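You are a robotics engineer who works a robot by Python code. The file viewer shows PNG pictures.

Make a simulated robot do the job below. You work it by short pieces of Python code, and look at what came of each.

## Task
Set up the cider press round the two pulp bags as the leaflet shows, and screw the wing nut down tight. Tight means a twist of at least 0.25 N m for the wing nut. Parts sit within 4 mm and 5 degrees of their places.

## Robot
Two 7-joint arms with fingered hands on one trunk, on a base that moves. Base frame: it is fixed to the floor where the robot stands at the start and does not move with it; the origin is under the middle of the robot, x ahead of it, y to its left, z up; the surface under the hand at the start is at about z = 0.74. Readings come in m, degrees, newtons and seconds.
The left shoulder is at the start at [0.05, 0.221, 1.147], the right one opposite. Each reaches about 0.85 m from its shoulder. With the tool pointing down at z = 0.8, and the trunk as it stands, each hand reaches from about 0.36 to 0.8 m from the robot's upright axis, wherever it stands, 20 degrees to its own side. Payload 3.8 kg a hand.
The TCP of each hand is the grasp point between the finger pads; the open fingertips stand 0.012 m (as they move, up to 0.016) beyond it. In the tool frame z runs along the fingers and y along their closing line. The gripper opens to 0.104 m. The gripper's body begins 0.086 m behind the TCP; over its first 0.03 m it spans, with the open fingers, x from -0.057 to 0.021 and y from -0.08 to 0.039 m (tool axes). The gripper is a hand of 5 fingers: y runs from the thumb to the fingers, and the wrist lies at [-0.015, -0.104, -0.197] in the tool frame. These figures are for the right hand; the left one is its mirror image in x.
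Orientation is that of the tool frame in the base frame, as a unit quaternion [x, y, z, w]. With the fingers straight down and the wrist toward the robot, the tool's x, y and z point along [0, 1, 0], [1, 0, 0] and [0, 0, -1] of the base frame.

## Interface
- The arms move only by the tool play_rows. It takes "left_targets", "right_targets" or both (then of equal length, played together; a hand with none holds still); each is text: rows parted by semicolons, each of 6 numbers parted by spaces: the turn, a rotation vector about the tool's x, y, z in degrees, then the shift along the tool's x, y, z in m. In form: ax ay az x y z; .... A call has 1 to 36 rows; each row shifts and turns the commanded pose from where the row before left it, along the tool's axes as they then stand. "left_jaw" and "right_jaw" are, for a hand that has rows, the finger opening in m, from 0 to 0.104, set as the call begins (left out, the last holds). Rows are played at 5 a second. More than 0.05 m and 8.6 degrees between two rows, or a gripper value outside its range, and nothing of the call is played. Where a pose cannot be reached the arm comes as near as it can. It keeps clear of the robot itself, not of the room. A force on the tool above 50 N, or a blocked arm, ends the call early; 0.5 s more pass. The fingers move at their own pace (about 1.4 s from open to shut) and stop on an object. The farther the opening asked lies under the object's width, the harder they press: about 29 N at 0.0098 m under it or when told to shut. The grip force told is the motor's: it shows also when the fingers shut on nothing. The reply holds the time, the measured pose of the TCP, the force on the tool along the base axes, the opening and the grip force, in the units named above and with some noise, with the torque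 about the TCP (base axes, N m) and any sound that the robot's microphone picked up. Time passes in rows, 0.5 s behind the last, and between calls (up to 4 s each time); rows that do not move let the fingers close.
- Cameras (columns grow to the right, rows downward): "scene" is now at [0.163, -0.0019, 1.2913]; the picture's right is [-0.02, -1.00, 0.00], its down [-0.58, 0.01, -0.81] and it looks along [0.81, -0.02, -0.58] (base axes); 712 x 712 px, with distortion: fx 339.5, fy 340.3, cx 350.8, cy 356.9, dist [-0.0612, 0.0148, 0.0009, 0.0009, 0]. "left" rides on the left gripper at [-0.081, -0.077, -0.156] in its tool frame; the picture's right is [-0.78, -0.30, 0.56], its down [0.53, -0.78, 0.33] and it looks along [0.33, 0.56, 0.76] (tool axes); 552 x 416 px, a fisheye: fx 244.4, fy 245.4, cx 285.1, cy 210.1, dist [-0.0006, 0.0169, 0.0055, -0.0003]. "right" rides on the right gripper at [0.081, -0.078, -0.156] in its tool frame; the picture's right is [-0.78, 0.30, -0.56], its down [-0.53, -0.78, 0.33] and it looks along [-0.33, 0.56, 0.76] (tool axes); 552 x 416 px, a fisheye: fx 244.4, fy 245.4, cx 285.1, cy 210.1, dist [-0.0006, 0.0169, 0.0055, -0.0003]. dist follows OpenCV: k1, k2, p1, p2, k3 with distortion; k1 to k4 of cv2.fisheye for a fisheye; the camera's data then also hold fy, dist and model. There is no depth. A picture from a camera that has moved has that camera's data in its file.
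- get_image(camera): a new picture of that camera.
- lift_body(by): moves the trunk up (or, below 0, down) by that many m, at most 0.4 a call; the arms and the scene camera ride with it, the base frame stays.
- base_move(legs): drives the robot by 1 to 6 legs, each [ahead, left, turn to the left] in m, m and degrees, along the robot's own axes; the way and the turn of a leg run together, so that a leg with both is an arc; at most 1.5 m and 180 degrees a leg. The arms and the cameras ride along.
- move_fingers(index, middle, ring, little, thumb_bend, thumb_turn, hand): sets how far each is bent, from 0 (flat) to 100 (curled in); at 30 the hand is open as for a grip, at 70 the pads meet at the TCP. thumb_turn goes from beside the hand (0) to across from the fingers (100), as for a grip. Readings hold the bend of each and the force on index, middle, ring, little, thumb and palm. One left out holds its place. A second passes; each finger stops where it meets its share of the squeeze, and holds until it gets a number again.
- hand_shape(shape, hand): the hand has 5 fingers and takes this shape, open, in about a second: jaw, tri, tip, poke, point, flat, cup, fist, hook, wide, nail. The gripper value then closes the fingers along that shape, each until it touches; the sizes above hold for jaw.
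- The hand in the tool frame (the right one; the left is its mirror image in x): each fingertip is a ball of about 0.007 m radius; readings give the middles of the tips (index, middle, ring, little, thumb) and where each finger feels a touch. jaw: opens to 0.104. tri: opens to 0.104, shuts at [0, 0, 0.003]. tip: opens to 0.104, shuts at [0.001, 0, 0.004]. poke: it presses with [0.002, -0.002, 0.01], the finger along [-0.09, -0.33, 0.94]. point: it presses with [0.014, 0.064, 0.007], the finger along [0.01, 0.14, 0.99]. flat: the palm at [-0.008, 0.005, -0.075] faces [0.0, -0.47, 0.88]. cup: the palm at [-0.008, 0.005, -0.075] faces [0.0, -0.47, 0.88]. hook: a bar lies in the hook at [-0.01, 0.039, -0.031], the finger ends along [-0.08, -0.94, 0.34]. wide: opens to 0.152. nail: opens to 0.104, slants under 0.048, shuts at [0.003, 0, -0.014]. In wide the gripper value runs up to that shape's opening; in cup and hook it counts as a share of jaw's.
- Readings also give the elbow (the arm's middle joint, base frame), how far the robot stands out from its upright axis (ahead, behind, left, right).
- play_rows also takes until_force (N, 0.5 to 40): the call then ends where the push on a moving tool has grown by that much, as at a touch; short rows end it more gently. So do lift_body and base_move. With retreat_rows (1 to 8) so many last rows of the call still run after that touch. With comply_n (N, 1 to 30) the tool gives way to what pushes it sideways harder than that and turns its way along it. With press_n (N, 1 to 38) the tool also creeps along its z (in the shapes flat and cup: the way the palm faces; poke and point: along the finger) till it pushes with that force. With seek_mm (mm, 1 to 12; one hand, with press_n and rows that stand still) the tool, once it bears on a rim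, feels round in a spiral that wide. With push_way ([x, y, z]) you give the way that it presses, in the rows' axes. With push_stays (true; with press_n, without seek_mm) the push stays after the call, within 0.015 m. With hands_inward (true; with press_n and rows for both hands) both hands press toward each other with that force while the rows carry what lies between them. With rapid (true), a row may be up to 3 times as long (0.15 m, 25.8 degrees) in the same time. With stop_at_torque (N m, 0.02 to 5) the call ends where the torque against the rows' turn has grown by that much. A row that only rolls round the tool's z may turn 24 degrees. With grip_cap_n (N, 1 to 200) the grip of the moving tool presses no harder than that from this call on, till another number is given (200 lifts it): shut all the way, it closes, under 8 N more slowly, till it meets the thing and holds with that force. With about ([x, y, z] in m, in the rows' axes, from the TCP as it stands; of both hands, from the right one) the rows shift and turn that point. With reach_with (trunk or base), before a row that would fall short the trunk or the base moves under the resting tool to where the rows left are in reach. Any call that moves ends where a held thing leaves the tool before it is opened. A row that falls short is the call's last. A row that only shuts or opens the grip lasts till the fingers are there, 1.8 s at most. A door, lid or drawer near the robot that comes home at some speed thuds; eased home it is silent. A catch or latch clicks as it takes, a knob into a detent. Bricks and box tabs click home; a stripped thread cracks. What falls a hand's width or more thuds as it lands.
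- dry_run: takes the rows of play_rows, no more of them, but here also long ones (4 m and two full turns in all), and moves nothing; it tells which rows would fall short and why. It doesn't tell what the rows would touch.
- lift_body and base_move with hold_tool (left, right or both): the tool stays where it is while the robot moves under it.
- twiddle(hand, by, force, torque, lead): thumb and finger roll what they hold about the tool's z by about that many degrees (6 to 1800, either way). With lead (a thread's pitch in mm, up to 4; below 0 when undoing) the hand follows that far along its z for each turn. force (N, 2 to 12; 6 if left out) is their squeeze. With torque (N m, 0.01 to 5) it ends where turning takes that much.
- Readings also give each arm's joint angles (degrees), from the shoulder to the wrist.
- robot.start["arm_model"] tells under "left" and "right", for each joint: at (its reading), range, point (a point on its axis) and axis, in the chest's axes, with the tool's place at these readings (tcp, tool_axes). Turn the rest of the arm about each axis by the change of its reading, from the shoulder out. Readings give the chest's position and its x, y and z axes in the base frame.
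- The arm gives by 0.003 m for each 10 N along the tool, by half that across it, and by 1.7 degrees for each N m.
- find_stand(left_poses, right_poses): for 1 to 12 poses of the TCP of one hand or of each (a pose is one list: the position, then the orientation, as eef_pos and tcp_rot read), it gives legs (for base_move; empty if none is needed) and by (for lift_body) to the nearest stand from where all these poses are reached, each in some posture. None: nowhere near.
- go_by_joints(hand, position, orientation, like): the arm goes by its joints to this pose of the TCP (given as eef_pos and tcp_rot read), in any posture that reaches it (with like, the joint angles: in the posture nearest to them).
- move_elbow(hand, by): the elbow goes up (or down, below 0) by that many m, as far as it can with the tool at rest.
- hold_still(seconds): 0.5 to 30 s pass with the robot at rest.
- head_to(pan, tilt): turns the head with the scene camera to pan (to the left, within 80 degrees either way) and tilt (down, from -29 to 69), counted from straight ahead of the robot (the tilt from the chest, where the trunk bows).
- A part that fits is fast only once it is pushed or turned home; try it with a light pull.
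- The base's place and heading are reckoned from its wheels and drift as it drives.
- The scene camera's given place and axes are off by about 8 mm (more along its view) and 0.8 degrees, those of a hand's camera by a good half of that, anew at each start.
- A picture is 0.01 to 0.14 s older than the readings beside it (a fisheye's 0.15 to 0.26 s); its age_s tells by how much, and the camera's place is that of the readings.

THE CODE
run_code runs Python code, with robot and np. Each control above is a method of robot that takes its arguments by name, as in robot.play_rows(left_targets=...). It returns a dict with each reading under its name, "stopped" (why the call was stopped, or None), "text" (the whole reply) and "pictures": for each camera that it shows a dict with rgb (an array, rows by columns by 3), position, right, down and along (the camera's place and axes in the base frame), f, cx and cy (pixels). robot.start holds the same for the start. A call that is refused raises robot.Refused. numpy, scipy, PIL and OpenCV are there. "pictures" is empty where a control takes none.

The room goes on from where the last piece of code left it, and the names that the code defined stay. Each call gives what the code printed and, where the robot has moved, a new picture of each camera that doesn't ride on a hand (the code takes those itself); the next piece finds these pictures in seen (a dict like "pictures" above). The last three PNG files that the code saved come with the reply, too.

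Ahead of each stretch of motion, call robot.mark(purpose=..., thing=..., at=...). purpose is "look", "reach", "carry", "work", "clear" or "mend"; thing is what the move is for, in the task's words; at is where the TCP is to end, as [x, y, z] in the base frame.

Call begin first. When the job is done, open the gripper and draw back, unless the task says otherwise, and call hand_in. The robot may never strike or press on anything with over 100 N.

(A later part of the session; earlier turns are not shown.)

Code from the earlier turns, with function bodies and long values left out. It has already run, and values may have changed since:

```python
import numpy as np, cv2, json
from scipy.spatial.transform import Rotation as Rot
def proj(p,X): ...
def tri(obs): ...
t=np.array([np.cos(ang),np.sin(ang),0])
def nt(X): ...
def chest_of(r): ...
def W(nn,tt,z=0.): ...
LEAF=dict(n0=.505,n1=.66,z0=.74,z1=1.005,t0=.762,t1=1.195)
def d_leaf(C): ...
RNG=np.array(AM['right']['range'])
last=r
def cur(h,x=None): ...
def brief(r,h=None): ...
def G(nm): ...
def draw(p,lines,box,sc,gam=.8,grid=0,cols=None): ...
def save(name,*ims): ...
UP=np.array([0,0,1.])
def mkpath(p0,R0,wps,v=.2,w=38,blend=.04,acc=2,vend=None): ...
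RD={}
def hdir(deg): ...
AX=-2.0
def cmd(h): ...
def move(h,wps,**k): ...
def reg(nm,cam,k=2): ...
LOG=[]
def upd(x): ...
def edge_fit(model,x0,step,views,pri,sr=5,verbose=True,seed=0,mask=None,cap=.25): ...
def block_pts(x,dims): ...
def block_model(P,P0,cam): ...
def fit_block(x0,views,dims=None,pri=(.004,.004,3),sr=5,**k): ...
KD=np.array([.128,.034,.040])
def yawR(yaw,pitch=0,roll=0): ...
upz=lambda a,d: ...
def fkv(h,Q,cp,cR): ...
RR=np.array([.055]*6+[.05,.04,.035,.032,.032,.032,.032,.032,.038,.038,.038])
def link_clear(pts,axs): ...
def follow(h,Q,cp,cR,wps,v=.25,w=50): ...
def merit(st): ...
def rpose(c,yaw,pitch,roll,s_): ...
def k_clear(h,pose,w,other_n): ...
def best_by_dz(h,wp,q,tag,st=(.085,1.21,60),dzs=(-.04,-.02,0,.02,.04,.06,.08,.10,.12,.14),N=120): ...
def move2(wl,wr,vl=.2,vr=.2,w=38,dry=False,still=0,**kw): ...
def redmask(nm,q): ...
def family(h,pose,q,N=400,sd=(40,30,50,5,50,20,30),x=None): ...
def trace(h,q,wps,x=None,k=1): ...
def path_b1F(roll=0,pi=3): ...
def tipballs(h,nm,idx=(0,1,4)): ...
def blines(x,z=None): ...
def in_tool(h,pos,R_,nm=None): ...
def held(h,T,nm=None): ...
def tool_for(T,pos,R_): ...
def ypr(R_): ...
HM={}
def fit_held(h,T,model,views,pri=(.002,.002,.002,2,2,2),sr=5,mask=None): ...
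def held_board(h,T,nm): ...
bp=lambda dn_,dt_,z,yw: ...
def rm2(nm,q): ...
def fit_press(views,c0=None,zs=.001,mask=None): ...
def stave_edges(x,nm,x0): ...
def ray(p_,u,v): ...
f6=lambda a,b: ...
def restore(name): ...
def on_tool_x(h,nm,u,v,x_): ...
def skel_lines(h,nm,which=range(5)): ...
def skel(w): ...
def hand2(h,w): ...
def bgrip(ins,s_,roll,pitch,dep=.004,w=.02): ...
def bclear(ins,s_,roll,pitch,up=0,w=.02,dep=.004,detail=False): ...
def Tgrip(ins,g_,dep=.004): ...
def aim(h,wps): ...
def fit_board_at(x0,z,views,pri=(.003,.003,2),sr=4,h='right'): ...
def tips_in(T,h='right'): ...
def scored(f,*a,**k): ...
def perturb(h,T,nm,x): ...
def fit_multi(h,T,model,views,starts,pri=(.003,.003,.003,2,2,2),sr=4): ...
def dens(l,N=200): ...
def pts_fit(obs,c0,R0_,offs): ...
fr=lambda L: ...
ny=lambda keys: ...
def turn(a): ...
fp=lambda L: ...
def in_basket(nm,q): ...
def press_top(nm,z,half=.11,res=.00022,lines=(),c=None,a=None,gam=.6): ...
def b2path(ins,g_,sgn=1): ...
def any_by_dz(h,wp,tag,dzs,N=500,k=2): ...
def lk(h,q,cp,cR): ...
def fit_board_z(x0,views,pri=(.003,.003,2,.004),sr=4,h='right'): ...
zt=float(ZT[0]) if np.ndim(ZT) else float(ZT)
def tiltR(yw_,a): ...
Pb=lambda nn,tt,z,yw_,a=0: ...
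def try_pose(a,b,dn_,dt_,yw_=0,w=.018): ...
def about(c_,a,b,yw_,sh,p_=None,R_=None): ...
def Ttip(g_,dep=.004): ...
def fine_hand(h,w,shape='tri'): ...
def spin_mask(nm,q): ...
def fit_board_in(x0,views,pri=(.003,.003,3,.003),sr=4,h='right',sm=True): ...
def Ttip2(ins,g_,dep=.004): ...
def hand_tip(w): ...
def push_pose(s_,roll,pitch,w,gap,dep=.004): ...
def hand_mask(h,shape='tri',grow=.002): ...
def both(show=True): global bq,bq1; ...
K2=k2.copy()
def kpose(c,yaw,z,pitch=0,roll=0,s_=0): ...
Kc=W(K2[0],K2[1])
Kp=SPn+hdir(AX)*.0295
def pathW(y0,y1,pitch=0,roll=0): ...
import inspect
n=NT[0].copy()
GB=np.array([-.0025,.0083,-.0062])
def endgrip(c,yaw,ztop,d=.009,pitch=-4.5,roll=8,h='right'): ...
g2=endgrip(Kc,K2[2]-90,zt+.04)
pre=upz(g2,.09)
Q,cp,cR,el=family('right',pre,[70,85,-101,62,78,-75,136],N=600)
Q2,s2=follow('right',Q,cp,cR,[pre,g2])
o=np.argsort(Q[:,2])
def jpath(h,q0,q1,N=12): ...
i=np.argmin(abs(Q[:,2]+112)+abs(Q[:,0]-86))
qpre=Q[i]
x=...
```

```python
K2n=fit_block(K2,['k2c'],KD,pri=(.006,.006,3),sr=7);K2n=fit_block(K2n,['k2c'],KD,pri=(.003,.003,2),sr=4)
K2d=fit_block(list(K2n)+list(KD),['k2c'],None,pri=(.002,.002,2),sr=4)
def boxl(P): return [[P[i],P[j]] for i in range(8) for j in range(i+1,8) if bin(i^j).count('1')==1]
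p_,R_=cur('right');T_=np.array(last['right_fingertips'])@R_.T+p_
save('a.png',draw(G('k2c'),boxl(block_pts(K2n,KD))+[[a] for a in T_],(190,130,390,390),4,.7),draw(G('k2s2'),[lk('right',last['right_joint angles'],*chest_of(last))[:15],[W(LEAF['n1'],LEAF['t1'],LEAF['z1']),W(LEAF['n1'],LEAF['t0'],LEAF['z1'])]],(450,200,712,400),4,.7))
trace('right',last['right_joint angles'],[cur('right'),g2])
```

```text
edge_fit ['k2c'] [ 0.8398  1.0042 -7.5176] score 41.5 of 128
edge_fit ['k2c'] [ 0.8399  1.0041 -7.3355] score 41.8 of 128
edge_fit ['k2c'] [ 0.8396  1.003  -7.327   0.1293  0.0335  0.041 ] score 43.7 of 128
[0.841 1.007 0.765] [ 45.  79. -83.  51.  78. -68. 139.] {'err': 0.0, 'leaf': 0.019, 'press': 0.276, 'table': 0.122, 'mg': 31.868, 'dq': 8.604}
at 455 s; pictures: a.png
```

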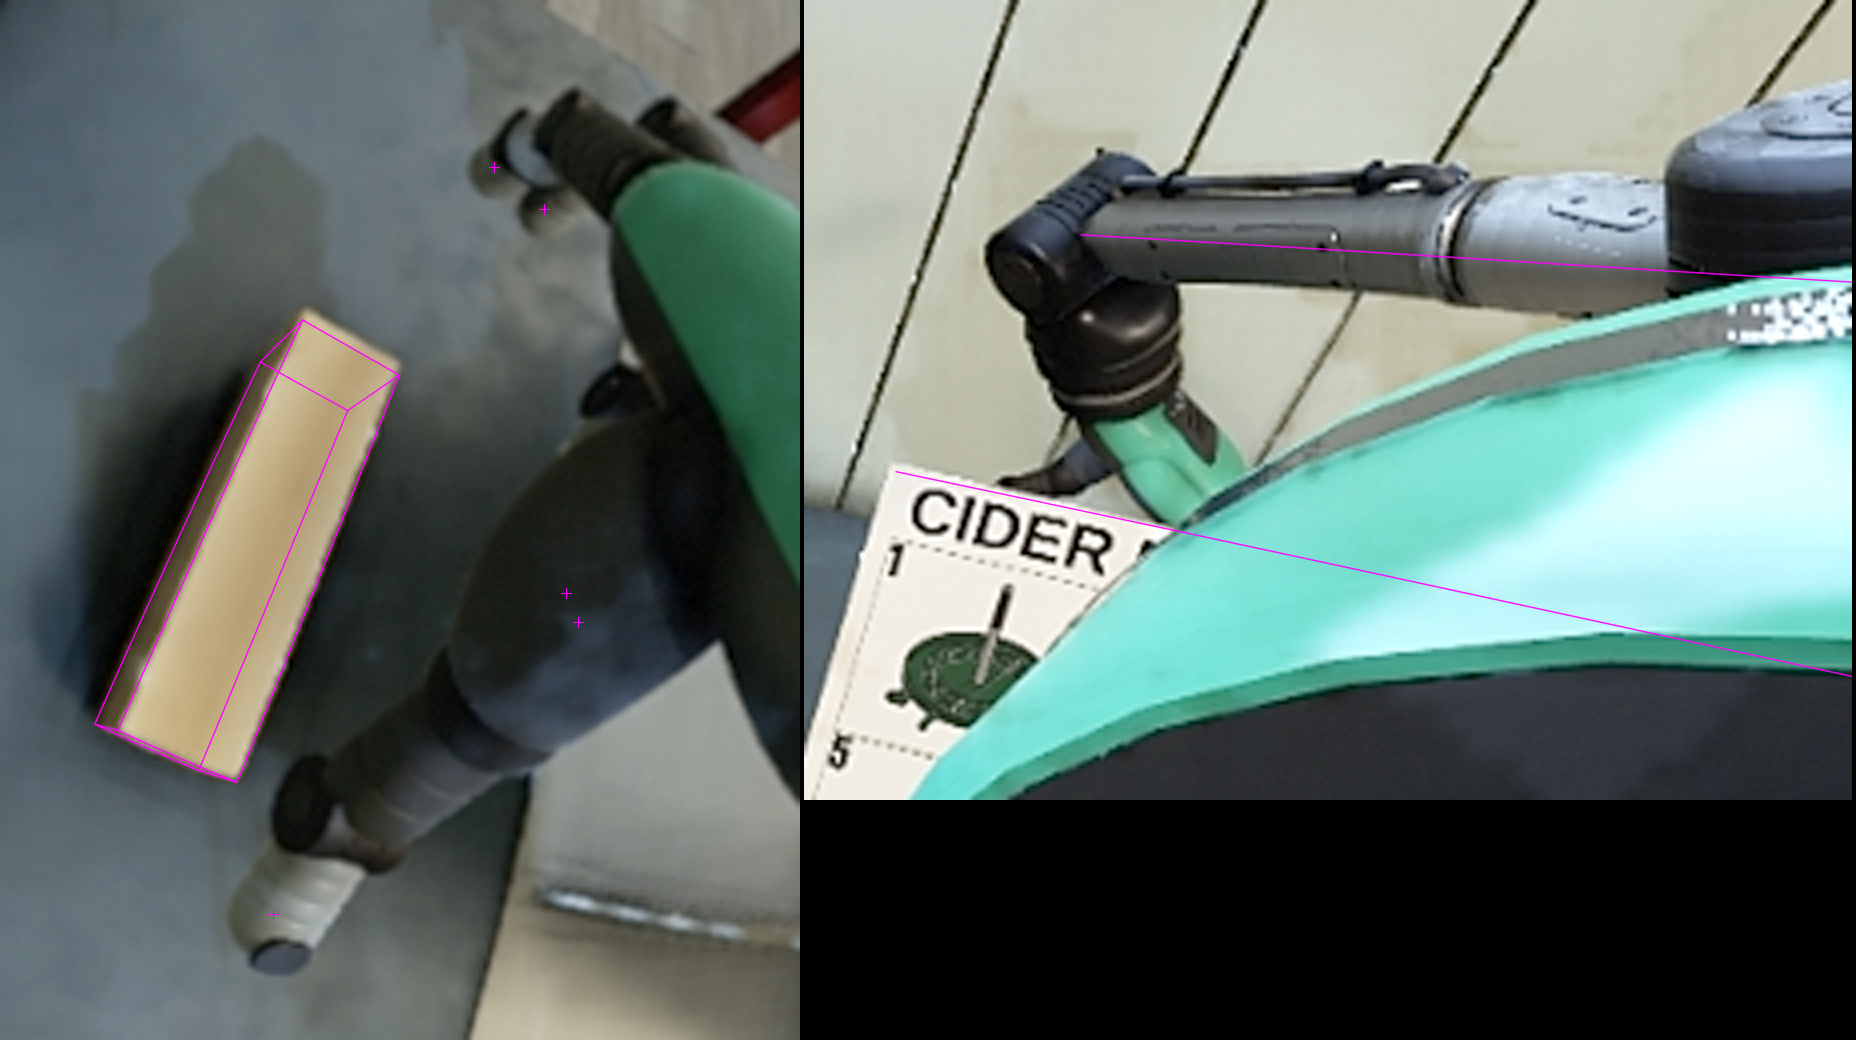

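```python
GB=np.array([-.002,.011,-.006])
g2=endgrip(W(K2n[0],K2n[1]),K2n[2]-90,zt+.04,pitch=-5.5);yd=hdir(K2n[2]-90)
wp=aim('right',[(g2[0]+yd*.005+UP*.028,g2[1])])
x=move('right',wp,v=.1,still=1);print(x['right_bend'],x['right_fingertips'])
reg('k2d','right');reg('k2s3','scene')
def bfit(x0,views,zp=.004,pri=(.003,.003,2),sr=5,dims=None):
    dims=KD if dims is None else dims
    f=lambda x:block_pts(x,dims)+UP*x[3]
    for v_ in views: HM.pop(v_,None)
    return edge_fit(lambda x,nm,x0:block_model(f(x),f(x0),G(nm)['position']),x0,[.001,.001,1,.001],views,list(pri)+[zp],sr)
xa=bfit(list(K2n)+[0],['k2c']);xb=bfit(xa,['k2d']);xc=bfit(xb,['k2c','k2d'])
p_,R_=cur('right');T_=np.array(last['right_fingertips'])@R_.T+p_
save('a.png',draw(G('k2d'),boxl(block_pts(xc,KD)+UP*xc[3])+[[a] for a in T_],(190,130,390,400),4,.7),draw(G('k2s3'),[lk('right',last['right_joint angles'],*chest_of(last))[:15]],(450,200,712,400),4,.7))
trace('right',last['right_joint angles'],[cur('right'),g2])
```

```text
t 457.4 stopped None base [0.0747 1.2168] 58.1 chest [0.8899, 0.8173, 1.2195]
right nt [0.8433 1.0084 0.795 ] F [-0.4, -0.5, 0.5] M [0.0, 0.0, 0.0] w 0.151 g 0.0 [0.0, 0.0, 0.0, 0.1, 0.0, 0.0] q [46.0, 83.7, -80.6, 56.5, 77.2, -70.6, 139.1]
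  * right joints allow a turn about the tool's z of [30.0, -90.0]
   off target mm [ 0.1 -1.8  1.4] deg 0.29
[14.0, 16.0, 96.0, 89.0, 0.0, 100.0] [[0.006, 0.0824, -0.0139], [-0.0113, 0.0829, -0.0132], [-0.0241, -0.0157, -0.0559], [-0.0323, -0.021, -0.0443], [0.0005, -0.0835, -0.0158]]
edge_fit ['k2c'] [ 0.8405  1.0034 -7.3599  0.0032] score 43.7 of 128
edge_fit ['k2d'] [ 0.8414  1.0028 -7.0302  0.0065] score 51.4 of 162
edge_fit ['k2c', 'k2d'] [ 0.8417  1.0033 -7.1113  0.0072] score 96.0 of 293
[0.844 1.015 0.766] [ 45.  78. -81.  50.  78. -68. 139.] {'err': 0.0, 'leaf': 0.02, 'press': 0.273, 'table': 0.124, 'mg': 33.102, 'dq': 6.056}
at 457 s; pictures: scene, a.png
```

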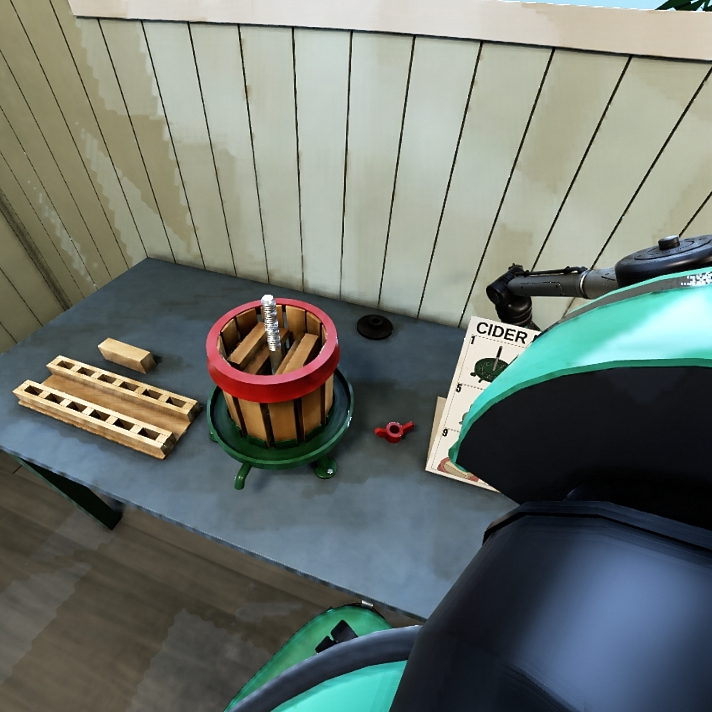

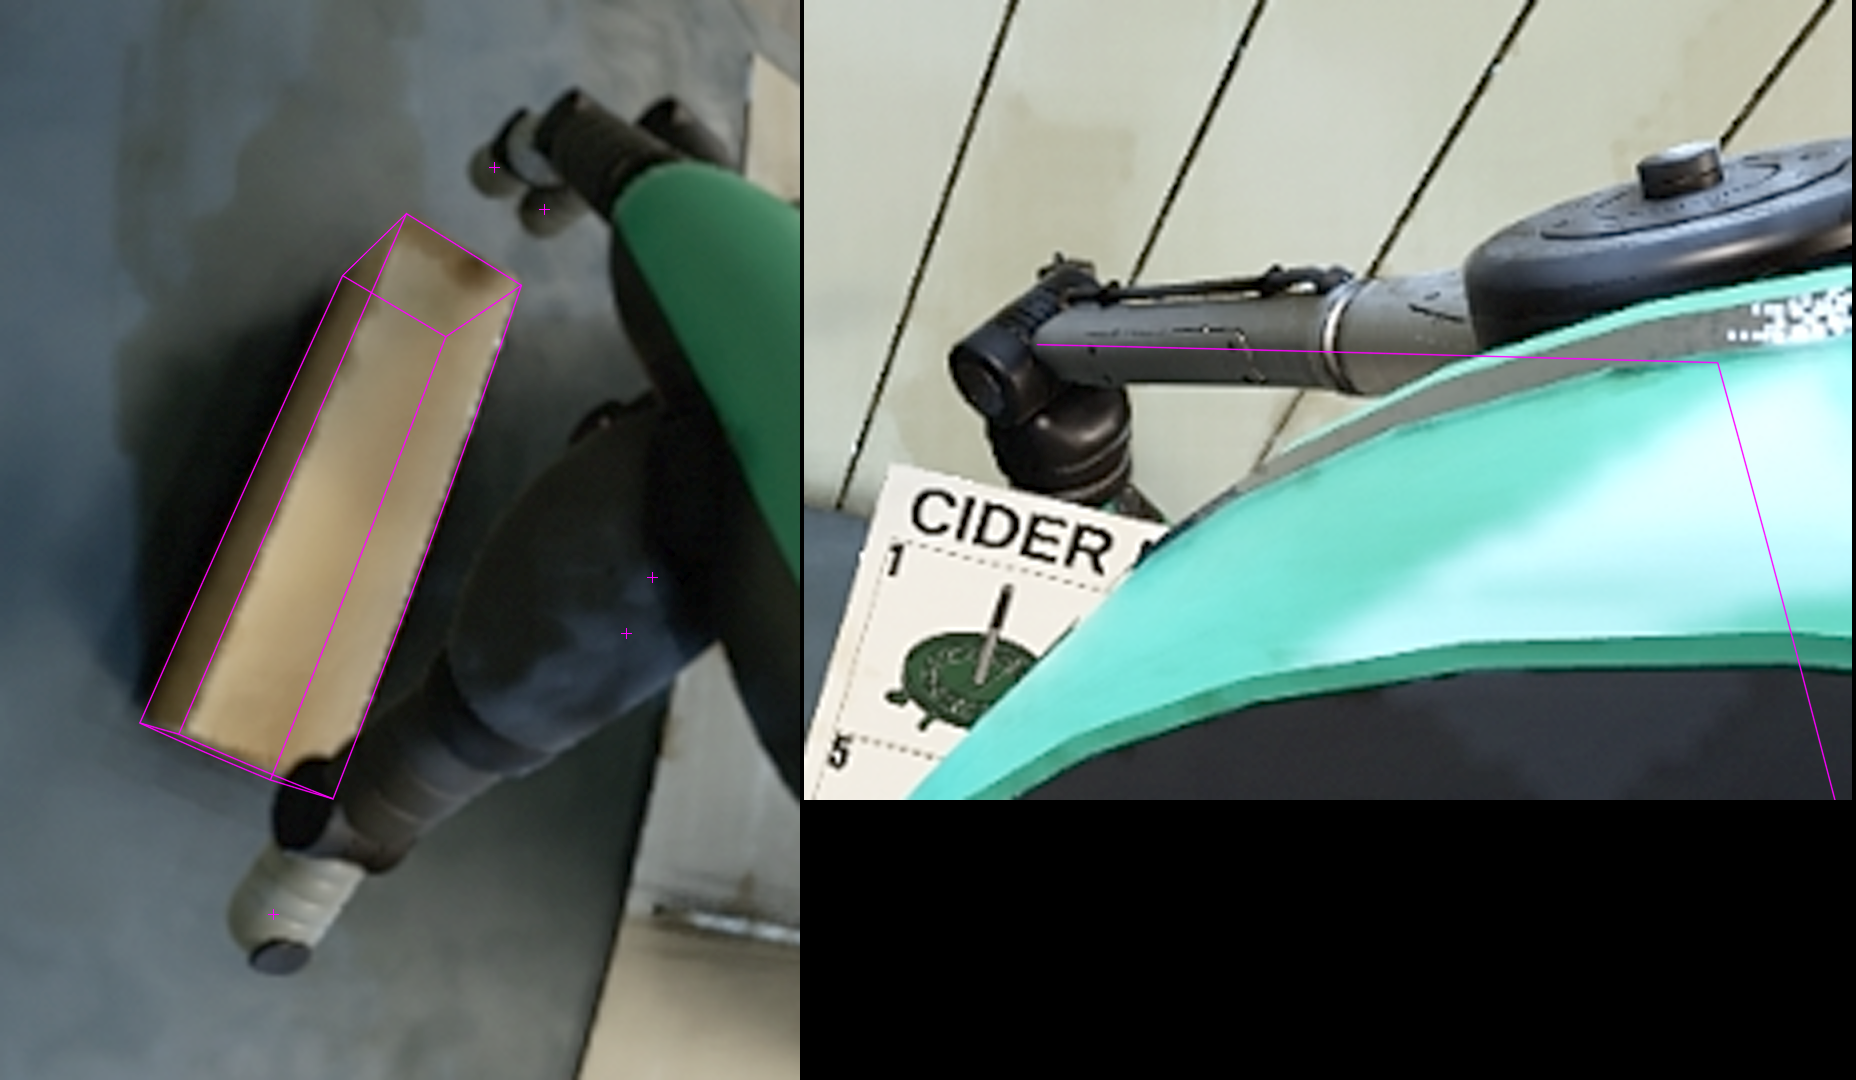

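```python
def bfit2(x0,views,pri,sr=4,seed=0,mask=None):
    f=lambda x:block_pts(x,x[4:7])+UP*x[3]
    return edge_fit(lambda x,nm,x0:block_model(f(x),f(x0),G(nm)['position']),x0,[.001,.001,1,.001,.001,.001,.001],views,pri,sr,seed=seed,mask=mask)
for v_ in ('k2c','k2d'): HM.pop(v_,None)
mk=lambda nm,q:not(nm=='k2d' and q[0]>256 and q[1]>312)
for z0,sc in ((.007,1),(0,1.03),(.003,1.015)):
    xx=bfit2(list(xc[:3])+[z0]+list(np.array(KD)*sc),['k2c','k2d'],[.003,.003,1,.01,.006,.003,.005],mask=mk);print('  top',xx[3]+xx[6])
# direct triangulation of the corners
def corner(nm,uv):
    g=cv2.cvtColor(G(nm)['rgb'],cv2.COLOR_RGB2GRAY).astype(np.float32);return uv
save('a.png',draw(G('k2c'),boxl(block_pts(xx,xx[4:7])+UP*xx[3]),(205,195,305,335),7,.7,10),draw(G('k2d'),boxl(block_pts(xx,xx[4:7])+UP*xx[3]),(215,175,335,335),7,.7,10))
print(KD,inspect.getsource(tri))
```

```text
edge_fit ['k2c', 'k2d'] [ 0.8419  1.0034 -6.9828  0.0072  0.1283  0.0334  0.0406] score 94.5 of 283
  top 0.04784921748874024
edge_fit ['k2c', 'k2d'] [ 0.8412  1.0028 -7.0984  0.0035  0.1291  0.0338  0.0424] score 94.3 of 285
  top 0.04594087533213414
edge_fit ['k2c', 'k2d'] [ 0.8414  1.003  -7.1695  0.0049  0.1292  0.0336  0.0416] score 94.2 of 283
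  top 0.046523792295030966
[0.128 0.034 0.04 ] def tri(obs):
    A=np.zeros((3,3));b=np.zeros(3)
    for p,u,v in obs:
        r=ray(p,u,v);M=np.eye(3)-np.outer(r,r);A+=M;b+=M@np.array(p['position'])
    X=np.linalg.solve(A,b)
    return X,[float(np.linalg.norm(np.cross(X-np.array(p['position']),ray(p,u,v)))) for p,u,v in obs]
at 457 s; pictures: a.png
```

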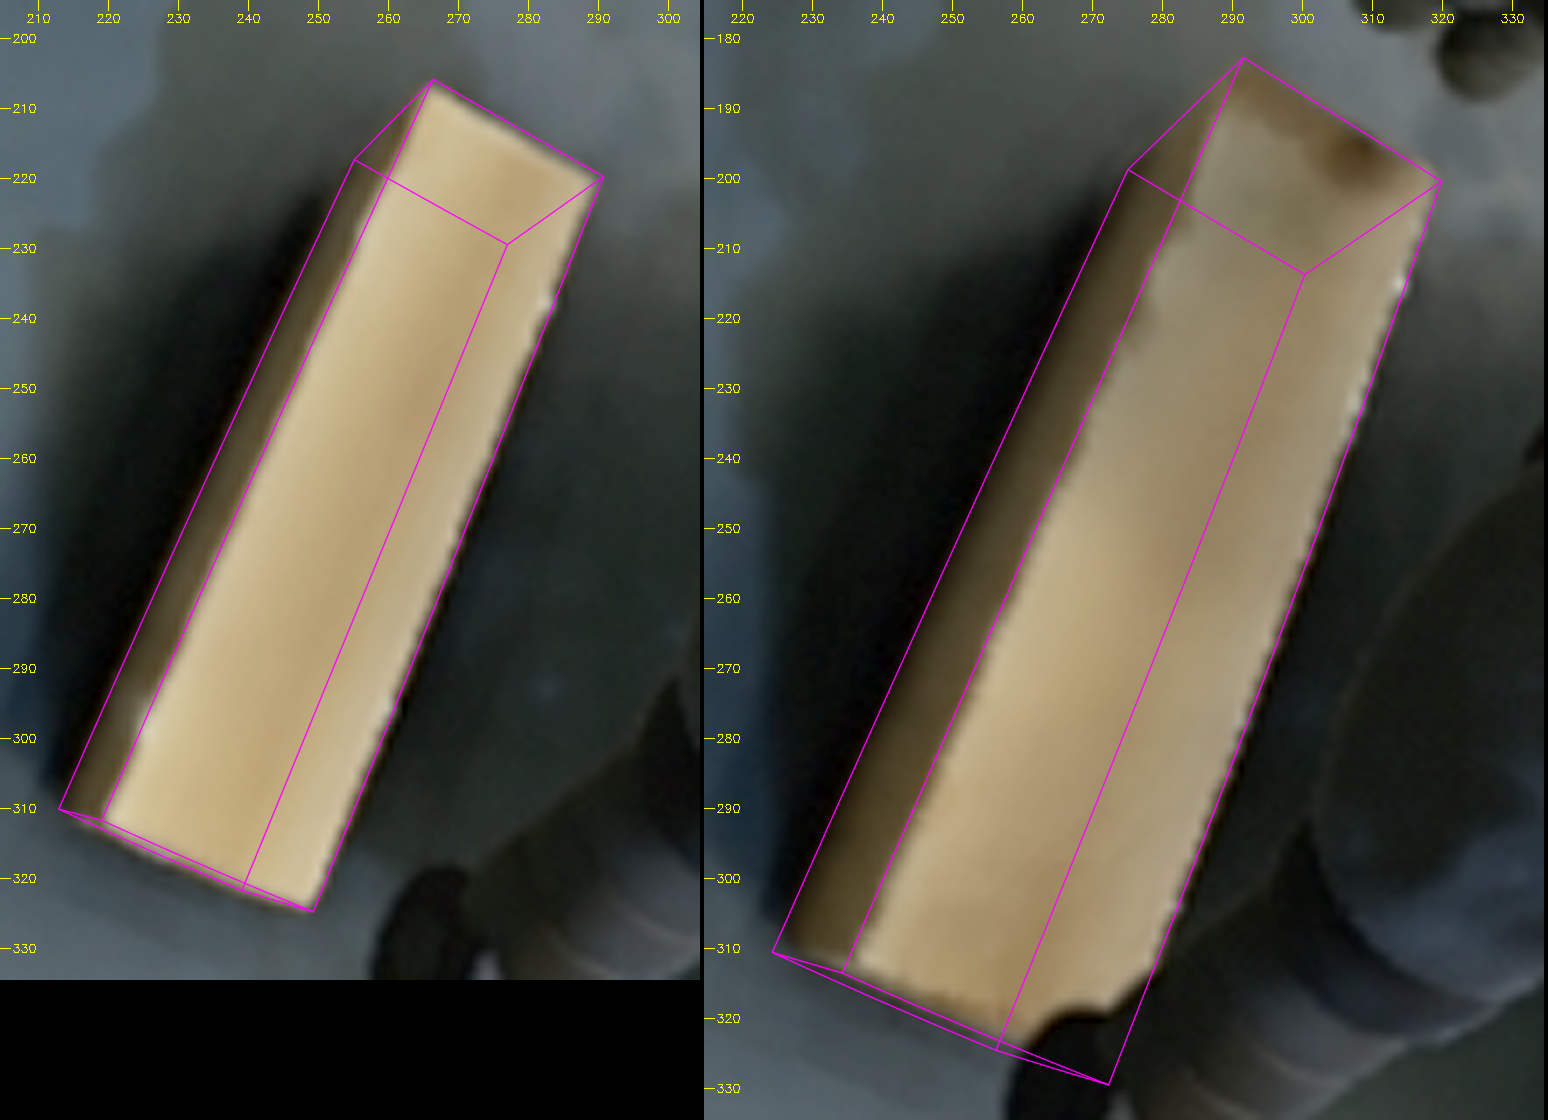

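```python
K2n=np.array([.8412,1.003,-7.1]);g2=endgrip(W(K2n[0],K2n[1]),K2n[2]-90,zt+.0445,d=.0095,pitch=-5.5);yd=hdir(K2n[2]-90)
wp=aim('right',[(g2[0]+yd*.0045+UP*.004,g2[1]),(g2[0]+yd*.001,g2[1])])
x=move('right',wp,v=.04,still=1,until_force=4,grip_cap_n=12)
if not x['stopped']:
    x=upd(robot.move_fingers(thumb_bend=42,hand='right'));brief(x,'right');print(x['right_bend'],x['right_fingertips']);print(x['text'][-600:])
reg('k2e','right');reg('k2s4','scene');p_,R_=cur('right');T_=np.array(last['right_fingertips'])@R_.T+p_
save('a.png',draw(G('k2e'),[[a] for a in T_],(190,130,390,400),4,.7),draw(G('k2s4'),[lk('right',last['right_joint angles'],*chest_of(last))[:15]],(450,200,712,400),4,.7))
```

```text
t 459.4 stopped None base [0.0747 1.2168] 58.1 chest [0.8899, 0.8172, 1.2195]
right nt [0.8449 1.0161 0.7678] F [-1.1, -0.8, 1.1] M [0.02, 0.0, -0.01] w 0.1525 g 0.5 [0.7, 0.0, 0.0, 0.1, 0.1, 0.1] q [44.6, 78.6, -80.9, 50.7, 76.8, -68.5, 138.6]
  * right_touch [[0.0055, 0.0739, -0.0219], None, None, None, None]
  * right joints allow a turn about the tool's z of [20.0, -90.0]
   off target mm [-0.4  1.  -0.6] deg 0.34
t 460.9 stopped None base [0.0747 1.2168] 58.1 chest [0.8899, 0.8174, 1.2195]
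right nt [0.8449 1.0164 0.7682] F [0.7, 1.1, 2.1] M [0.12, -0.03, -0.01] w 0.1341 g 5.1 [3.9, 0.9, 0.0, 0.0, 5.8, 0.1] q [44.5, 78.7, -80.8, 50.9, 77.0, -68.3, 138.5]
  * left_mean force [0.07, 0.2, -0.04]
  * right_mean force [-0.16, -0.12, 0.89]
  * right_touch [[0.0066, 0.0764, -0.0233], [-0.0104, 0.0771, -0.013], None, None, [-0.0121, -0.0523, -0.013]]
[12.0, 15.0, 100.0, 98.0, 33.0, 100.0] [[0.0064, 0.0842, -0.016], [-0.0103, 0.084, -0.0135], [-0.0236, -0.0084, -0.0614], [-0.0355, -0.0125, -0.0643], [-0.0147, -0.062, -0.0024]]
5], [-0.0236, -0.0084, -0.0614], [-0.0355, -0.0125, -0.0643], [-0.0147, -0.062, -0.0024]]
right_touch: [[0.0066, 0.0764, -0.0233], [-0.0104, 0.0771, -0.013], -, -, [-0.0121, -0.0523, -0.013]]
right_joint angles: [44.5, 78.7, -80.8, 50.9, 77.0, -68.3, 138.5]
right_elbow: [1.1104, 0.3542, 1.155]
trunk travel left (down, up): [-0.291, 0.166]
robot x, y, heading: [0.899, 0.8234, 14.1]
stands out: [0.492, 0.342, 0.523, 0.809]
chest position: [0.8899, 0.8174, 1.2195]
chest axes: [[0.9669, 0.2443, -0.0738], [-0.245, 0.9695, 0.0], [0.0715, 0.0181, 0.9973]]
head pan, tilt: [-42.1, 42.0]
stops so far: 3
at 461 s; pictures: scene, a.png
```

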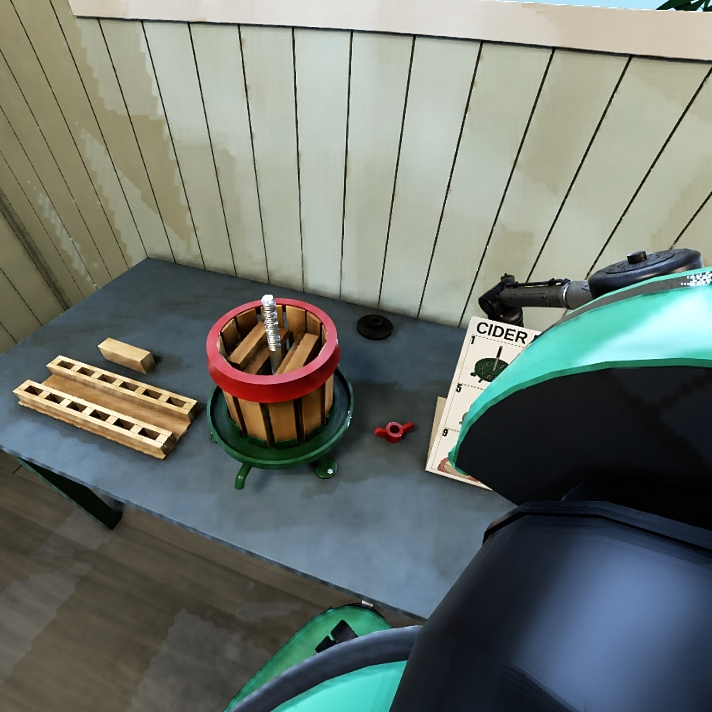

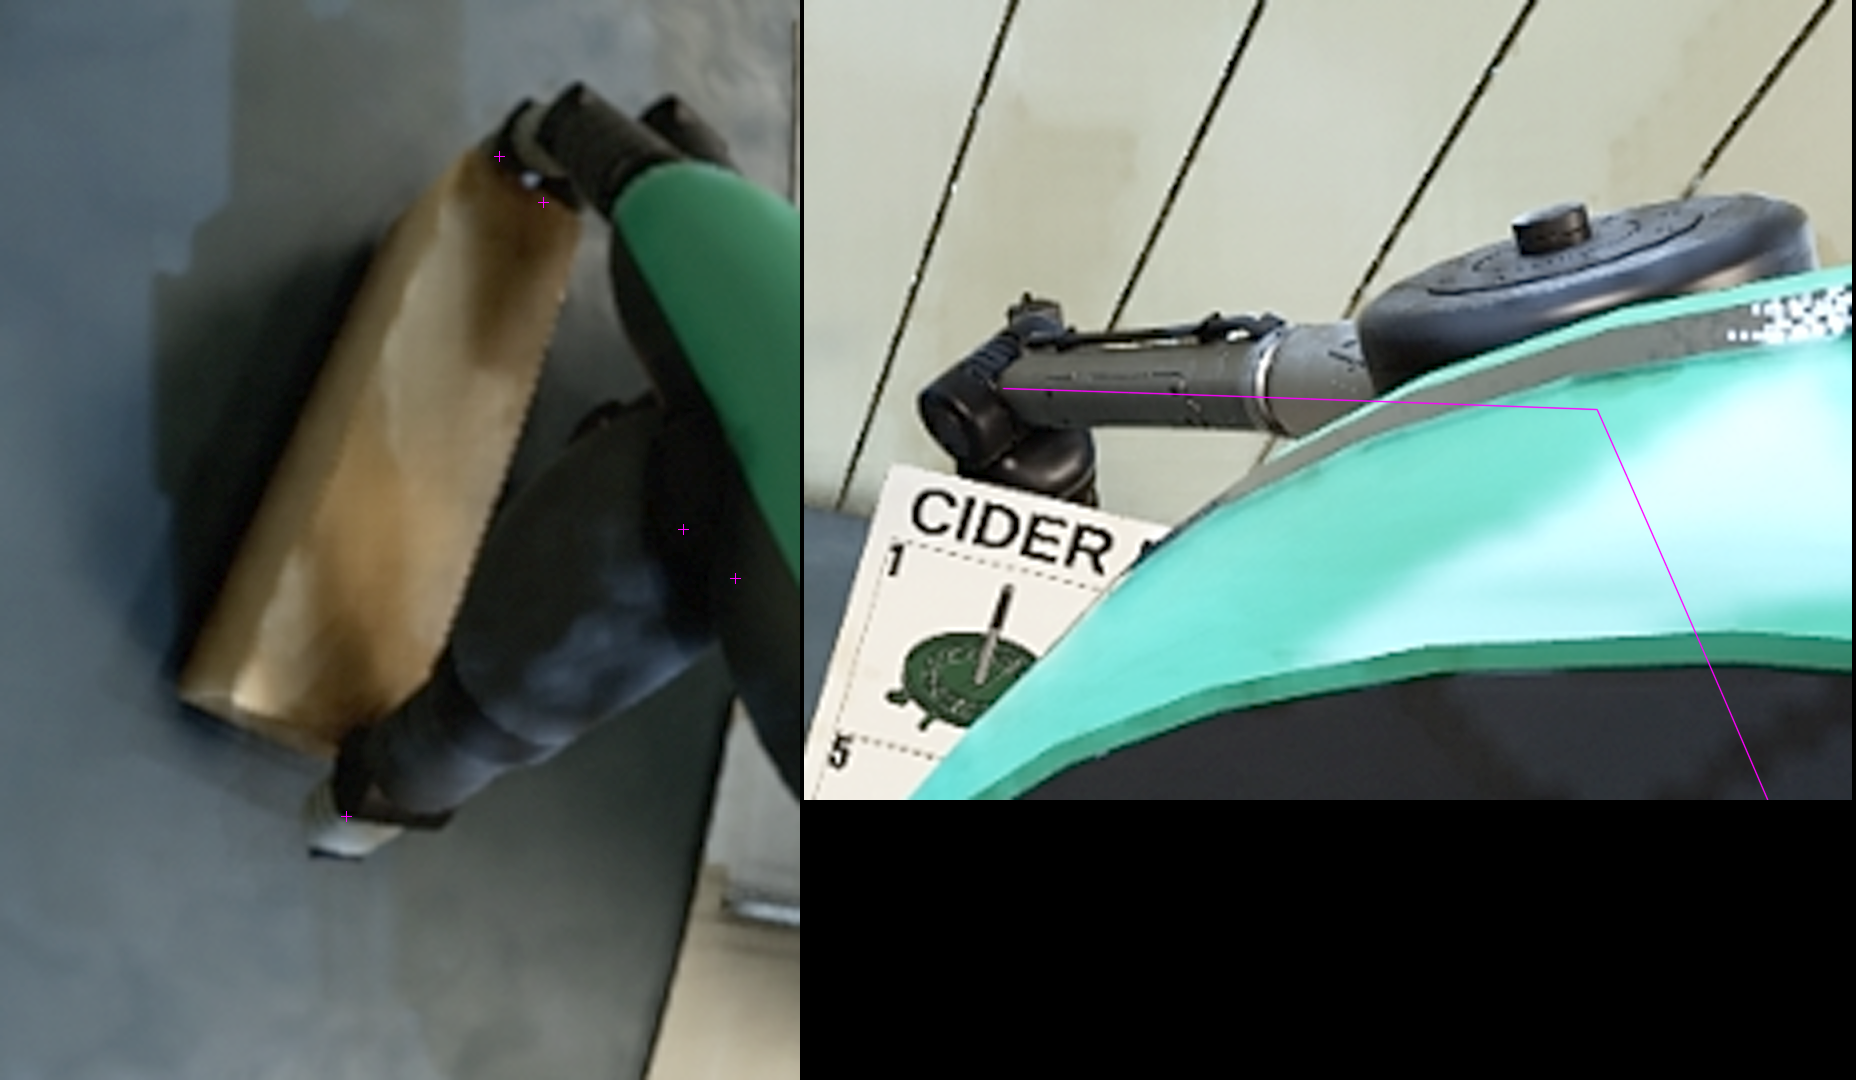

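```python
robot.mark(purpose='carry',thing='block',at=list(W(.579,1.458,.981)))
p0,R0=cmd('right');x=move('right',[(p0+UP*.012,R0)],v=.04,still=2);print(x['right_bend'],x['right_fingertips'])
reg('k2f','right');p_,R_=cur('right');T_=np.array(last['right_fingertips'])@R_.T+p_
save('a.png',draw(G('k2e'),[],(190,130,390,400),4,.6),draw(G('k2f'),[[a] for a in T_],(190,130,390,400),4,.6))
```

```text
t 462.4 stopped None base [0.0747 1.2168] 58.1 chest [0.8899, 0.8172, 1.2195]
right nt [0.845  1.0159 0.7818] F [-0.7, 0.3, -0.8] M [-0.02, -0.02, -0.03] w 0.1277 g 1.5 [0.7, 1.4, 0.0, 0.0, 1.8, 0.0] q [45.1, 81.0, -80.2, 53.8, 76.6, -69.6, 139.0]
  * left_mean force [0.55, -0.18, -0.07]
  * right_mean force [0.13, 0.11, -0.04]
  * right_touch [[0.0046, 0.0771, -0.0099], [-0.0113, 0.0774, -0.0115], None, None, [-0.0167, -0.0522, 0.0003]]
  * right joints allow a turn about the tool's z of [20.0, -90.0]
   off target mm [0.  0.9 1.1] deg 0.26
[15.0, 16.0, 100.0, 100.0, 28.0, 100.0] [[0.0066, 0.0813, -0.0145], [-0.0101, 0.0836, -0.0127], [-0.0236, -0.0084, -0.0614], [-0.0365, -0.0098, -0.0672], [-0.0161, -0.0587, -0.0003]]
at 462 s; pictures: scene, a.png
```

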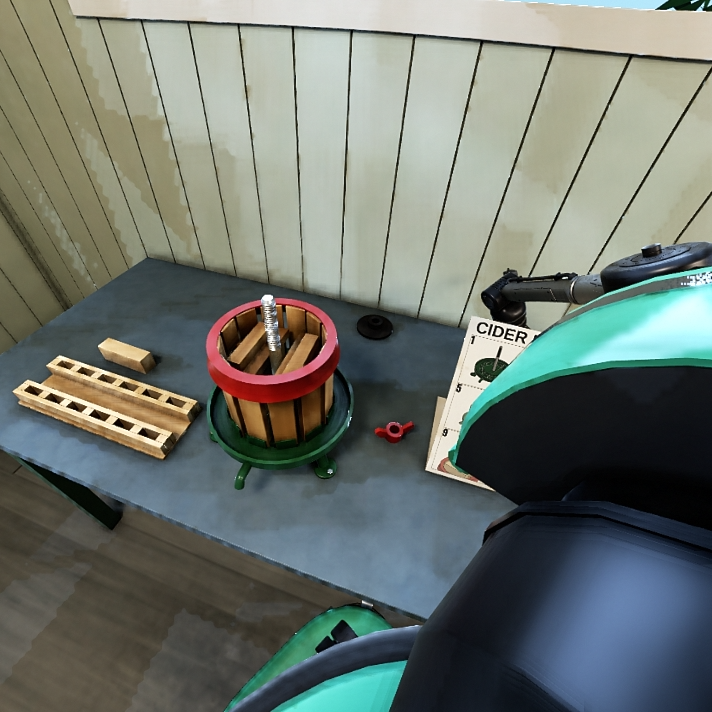

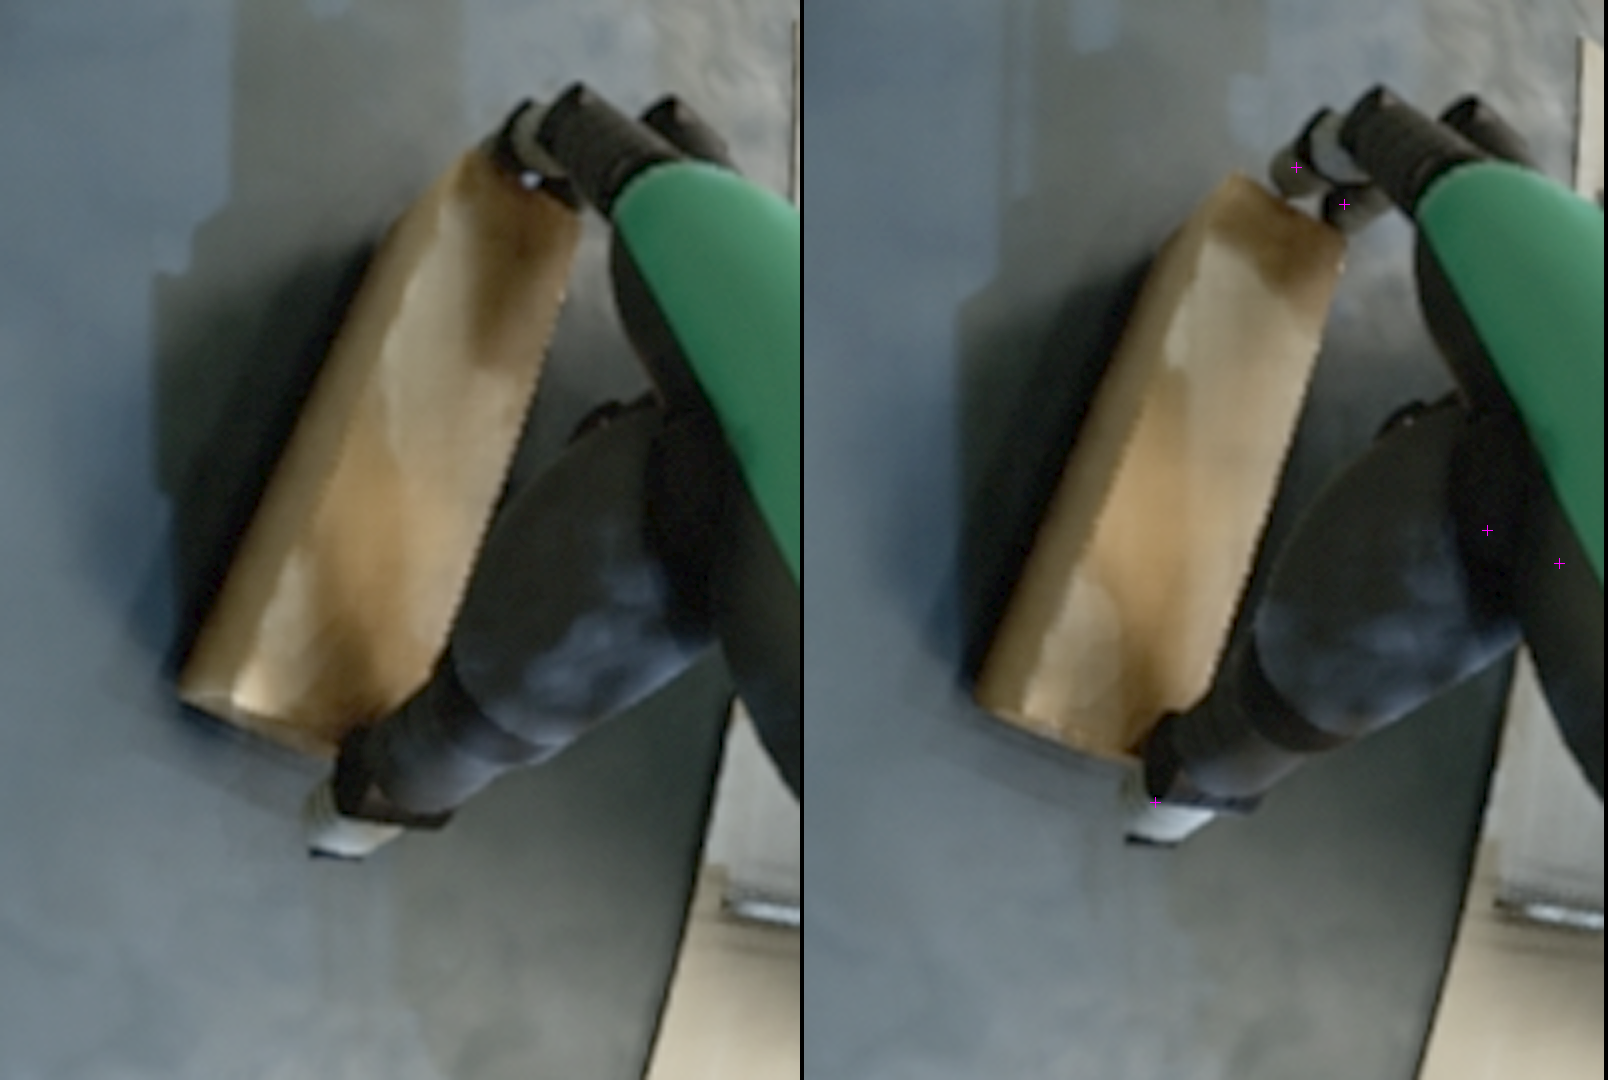

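```python
print(RR.round(3))
C=lk('right',RD['k2s3']['right_joint angles'],*chest_of(RD['k2s3']));g=G('k2s3')
for i in (8,10,12,13):
    a=proj(g,C[[i]])[0];d=np.cross(C[14]-C[5],C[i]-g['position']);d/=np.linalg.norm(d);b=proj(g,C[[i]]+d*.01)[0];print(i,a.round(),'px per cm',np.linalg.norm(b-a).round(2),nt(C[i]).round(3))
Kc=W(.8412,1.003)
def path_x(pitch,roll,s_=.022,d=.016):
    a=rpose(Kc+UP*(zt+.0445-d),K2n[2],pitch,roll,s_);return [upz(a,.08),a]
for pr in ((-8,8),(-12,8),(-16,8),(-20,8),(-12,0)):
    wp=path_x(*pr);Q,cp,cR,el=family('right',wp[0],[50,85,-80,65,75,-60,50],N=500,sd=(50,30,60,5,60,30,60));Q2,s2=follow('right',Q,cp,cR,wp);m=merit(s2);print(pr)
    for q3 in (-130,-110,-90,-70,-50,-30):
        ok=np.where((abs(Q[:,2]-q3)<6)&(Q[:,1]>60))[0]
        if len(ok): i=ok[m[ok].argmax()];print('  ',Q[i].round(),Q2[i].round(),el[i,2].round(3),{k_:round(float(v_[i]),3) for k_,v_ in s2.items() if k_ in('err','leaf','mg')})
```

```text
[0.055 0.055 0.055 0.055 0.055 0.055 0.05  0.04  0.035 0.032 0.032 0.032 0.032 0.032 0.038 0.038 0.038]
8 [595. 288.] px per cm 7.76 [0.636 1.039 1.116]
10 [558. 287.] px per cm 6.7 [0.695 1.059 1.076]
12 [530. 286.] px per cm 5.9 [0.753 1.079 1.037]
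13 [518. 286.] px per cm 5.56 [0.782 1.089 1.017]
(-8, 8)
   [ 121.  121. -125.   73.   74.  -46.   27.] [ 133.  118. -146.   62.   79.  -34.   24.] 1.143 {'err': 0.003, 'leaf': -0.013, 'mg': 1.0}
   [  61.  109. -104.   73.  113.  -22.   25.] [  74.   97. -130.   62.  139.  -13.    5.] 1.247 {'err': 0.0, 'leaf': 0.005, 'mg': 17.412}
   [ 26. 108. -84.  73. 148. -14.   4.] [ 37.  95. -99.  62. 161. -11. -10.] 1.275 {'err': 0.0, 'leaf': 0.008, 'mg': 3.229}
   [ -14.  112.  -64.   73. -144.  -14.  -48.] [ -27.   97.  -46.   62. -156.  -11.  -43.] 1.293 {'err': 0.0, 'leaf': 0.011, 'mg': 7.882}
   [-58. 125. -55.  73. -89. -34. -72.] [-65. 112. -32.  62. -97. -24. -74.] 1.271 {'err': 0.042, 'leaf': 0.015, 'mg': 1.0}
(-12, 8)
   [ 130.  121. -126.   68.   74.  -53.   22.] [ 143.  120. -146.   56.   78.  -43.   17.] 1.126 {'err': 0.002, 'leaf': -0.014, 'mg': 1.0}
   [  62.  107. -104.   68.  120.  -28.   17.] [  72.   94. -129.   57.  150.  -19.   -3.] 1.24 {'err': 0.0, 'leaf': 0.017, 'mg': 14.433}
   [ 41. 106. -92.  68. 135. -23.  10.] [  48.   93. -108.   56.  156.  -18.   -7.] 1.257 {'err': 0.0, 'leaf': 0.018, 'mg': 7.794}
   [ -8. 109. -65.  69.  10.  19. 154.] [-19.  94. -48.  57.  -6.  17. 162.] 1.283 {'err': 0.0, 'leaf': 0.02, 'mg': 10.221}
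   [-35. 115. -56.  69.  50.  24. 130.] [-59. 102. -24.  57.  35.  19. 136.] 1.285 {'err': 0.0, 'leaf': 0.024, 'mg': 7.202}
(-16, 8)
   [ 139.  121. -128.   63.   71.  -61.   17.] [ 153.  121. -146.   50.   74.  -51.   11.] 1.112 {'err': 0.002, 'leaf': -0.015, 'mg': 1.0}
   [  75.  105. -111.   63.  118.  -36.   15.] [  80.   91. -140.   50.  157.  -26.   -8.] 1.223 {'err': 0.0, 'leaf': 0.024, 'mg': 7.194}
   [ 50. 104. -96.  63. 133. -31.   9.] [  53.   90. -112.   50.  158.  -26.   -8.] 1.243 {'err': 0.0, 'leaf': 0.024, 'mg': 6.014}
   [ 16. 104. -75.  63. 157. -27.  -4.] [ 16.  90. -77.  50. 159. -26.  -9.] 1.262 {'err': 0.0, 'leaf': 0.024, 'mg': 5.311}
   [-26. 110. -55.  63.  22.  27. 150.] [-53.  94. -14.  51.  -8.  24. 164.] 1.276 {'err': 0.001, 'leaf': 0.028, 'mg': 7.794}
(-20, 8)
   [ 150.  120. -130.   57.   67.  -68.   13.] [ 164.  121. -146.   43.   69.  -58.    5.] 1.1 {'err': 0.002, 'leaf': -0.005, 'mg': 1.0}
   [  64.  101. -104.   57.  129.  -40.    8.] [  61.   86. -124.   43.  163.  -33.  -11.] 1.225 {'err': 0.007, 'leaf': 0.03, 'mg': 1.0}
   [ 33. 101. -84.  57. 144. -36.   2.] [ 33.  87. -92.  43. 158. -34.  -9.] 1.24 {'err': 0.0, 'leaf': 0.028, 'mg': 6.402}
   [ 16. 101. -73.  57. 154. -35.  -3.] [ 16.  87. -73.  43. 154. -34.  -7.] 1.248 {'err': 0.0, 'leaf': 0.027, 'mg': 9.942}
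   [-20. 106. -54.  57.   3.  33. 162.] [-24.  84. -23.  43. -41.  36. 171.] 1.261 {'err': 0.04, 'leaf': 0.023, 'mg': 1.0}
(-12, 0)
   [ 138.  122. -128.   71.   58.  -61.   26.] [ 148.  122. -146.   60.   60.  -49.   25.] 1.109 {'err': 0.0, 'leaf': -0.017, 'mg': 1.33}
   [  69.  106. -104.   71.   96.  -34.   34.] [  68.   94. -121.   60.  113.  -22.   28.] 1.233 {'err': 0.0, 'leaf': 0.022, 'mg': 26.297}
   [ 35. 106. -84.  71. 111. -27.  30.] [ 35.  93. -91.  60. 119. -20.  25.] 1.261 {'err': 0.0, 'leaf': 0.023, 'mg': 45.331}
   [  0. 109. -64.  71. 140. -19.  16.] [ -8.  94. -53.  60. 128. -18.  21.] 1.284 {'err': 0.0, 'leaf': 0.025, 'mg': 28.421}
   [-31. 116. -53.  71.  18.  16. 155.] [-57. 105. -25.  60.  10.  13. 159.] 1.294 {'err': 0.0, 'leaf': 0.031, 'mg': 8.721}
at 462 s; pictures: none, as the robot has not moved
```

```python
p0,R0=cur('right');a=rpose(Kc+UP*(zt+.0445-.015),K2n[2],-13,4,.026)
wp=[(p0,R0),(p0+UP*.04,R0),(a[0]+UP*.06+t*.015,Rot.from_matrix([R0,a[1]]).mean().as_matrix()),upz(a,.045),a]
q=trace('right',last['right_joint angles'],wp)
b=rpose(Kp+UP*(.9967-.015),AX,0,8,.026)
wp2=[a,upz(a,.06),(W(.85,1.12,.88),a[1]),(W(.80,1.30,.98),a[1]),(W(.66,1.44,1.07),b[1]),upz(b,.05),b]
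q=trace('right',q,wp2)
C,Rr,_=hand2('right',.06)
for p_,R_ in mkpath(*wp[1],wp[2:])+mkpath(*wp2[0],wp2[1:]): H=C@R_.T+p_;print((d_leaf(H)-Rr).min().round(3),end=' ')
```

```text
[0.845 1.016 0.822] [ 48.  87. -79.  61.  75. -74. 139.] {'err': 0.0, 'leaf': 0.058, 'press': 0.273, 'table': 0.18, 'mg': 32.634, 'dq': 7.099}
[0.838 0.992 0.829] [ 43. 102. -86.  76.  76. -45. 104.] {'err': 0.0, 'leaf': 0.033, 'press': 0.277, 'table': 0.182, 'mg': 38.351, 'dq': 8.928}
[0.838 0.977 0.814] [  54.  101. -102.   64.  122.  -25.   18.] {'err': 0.0, 'leaf': 0.031, 'press': 0.331, 'table': 0.191, 'mg': 41.859, 'dq': 23.56}
[0.838 0.977 0.769] [  55.   93. -112.   57.  137.  -20.    8.] {'err': 0.0, 'leaf': 0.023, 'press': 0.347, 'table': 0.155, 'mg': 27.048, 'dq': 14.811}
[0.838 0.977 0.829] [  56.  103. -102.   66.  118.  -27.   21.] {'err': 0.0, 'leaf': 0.04, 'press': 0.351, 'table': 0.183, 'mg': 39.217, 'dq': 12.168}
[0.85 1.12 0.88] [ 52.  99. -77.  77.  86. -44.  52.] {'err': 0.0, 'leaf': 0.066, 'press': 0.281, 'table': 0.222, 'mg': 43.586, 'dq': 11.075}
[0.8  1.3  0.98] [ 62.  87. -59.  89.  67. -76.  71.] {'err': 0.0, 'leaf': 0.09, 'press': 0.2, 'table': 0.275, 'mg': 39.313, 'dq': 6.776}
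[0.66 1.44 1.07] [  71.   70.  -56.  113.   49. -101.   95.] {'err': 0.0, 'leaf': 0.154, 'press': 0.155, 'table': 0.339, 'mg': 13.622, 'dq': 7.505}
[0.578 1.442 1.032] [  67.   67.  -59.  125.   47. -107.  108.] {'err': 0.0, 'leaf': 0.141, 'press': 0.151, 'table': 0.323, 'mg': 7.682, 'dq': 7.007}
[0.578 1.442 0.982] [  62.   68.  -63.  125.   41. -102.  112.] {'err': 0.0, 'leaf': 0.133, 'press': 0.114, 'table': 0.311, 'mg': 13.096, 'dq': 5.413}
0.1 0.094 0.086 0.078 0.072 0.067 0.064 0.061 0.06 0.06 0.061 0.063 0.066 0.066 0.067 0.069 0.067 0.068 0.077 0.086 0.094 0.101 0.105 0.105 0.107 0.117 0.132 0.143 0.15 0.161 0.176 0.199 0.221 0.233 0.236 0.234 0.228 0.225
at 462 s; pictures: none, as the robot has not moved
```

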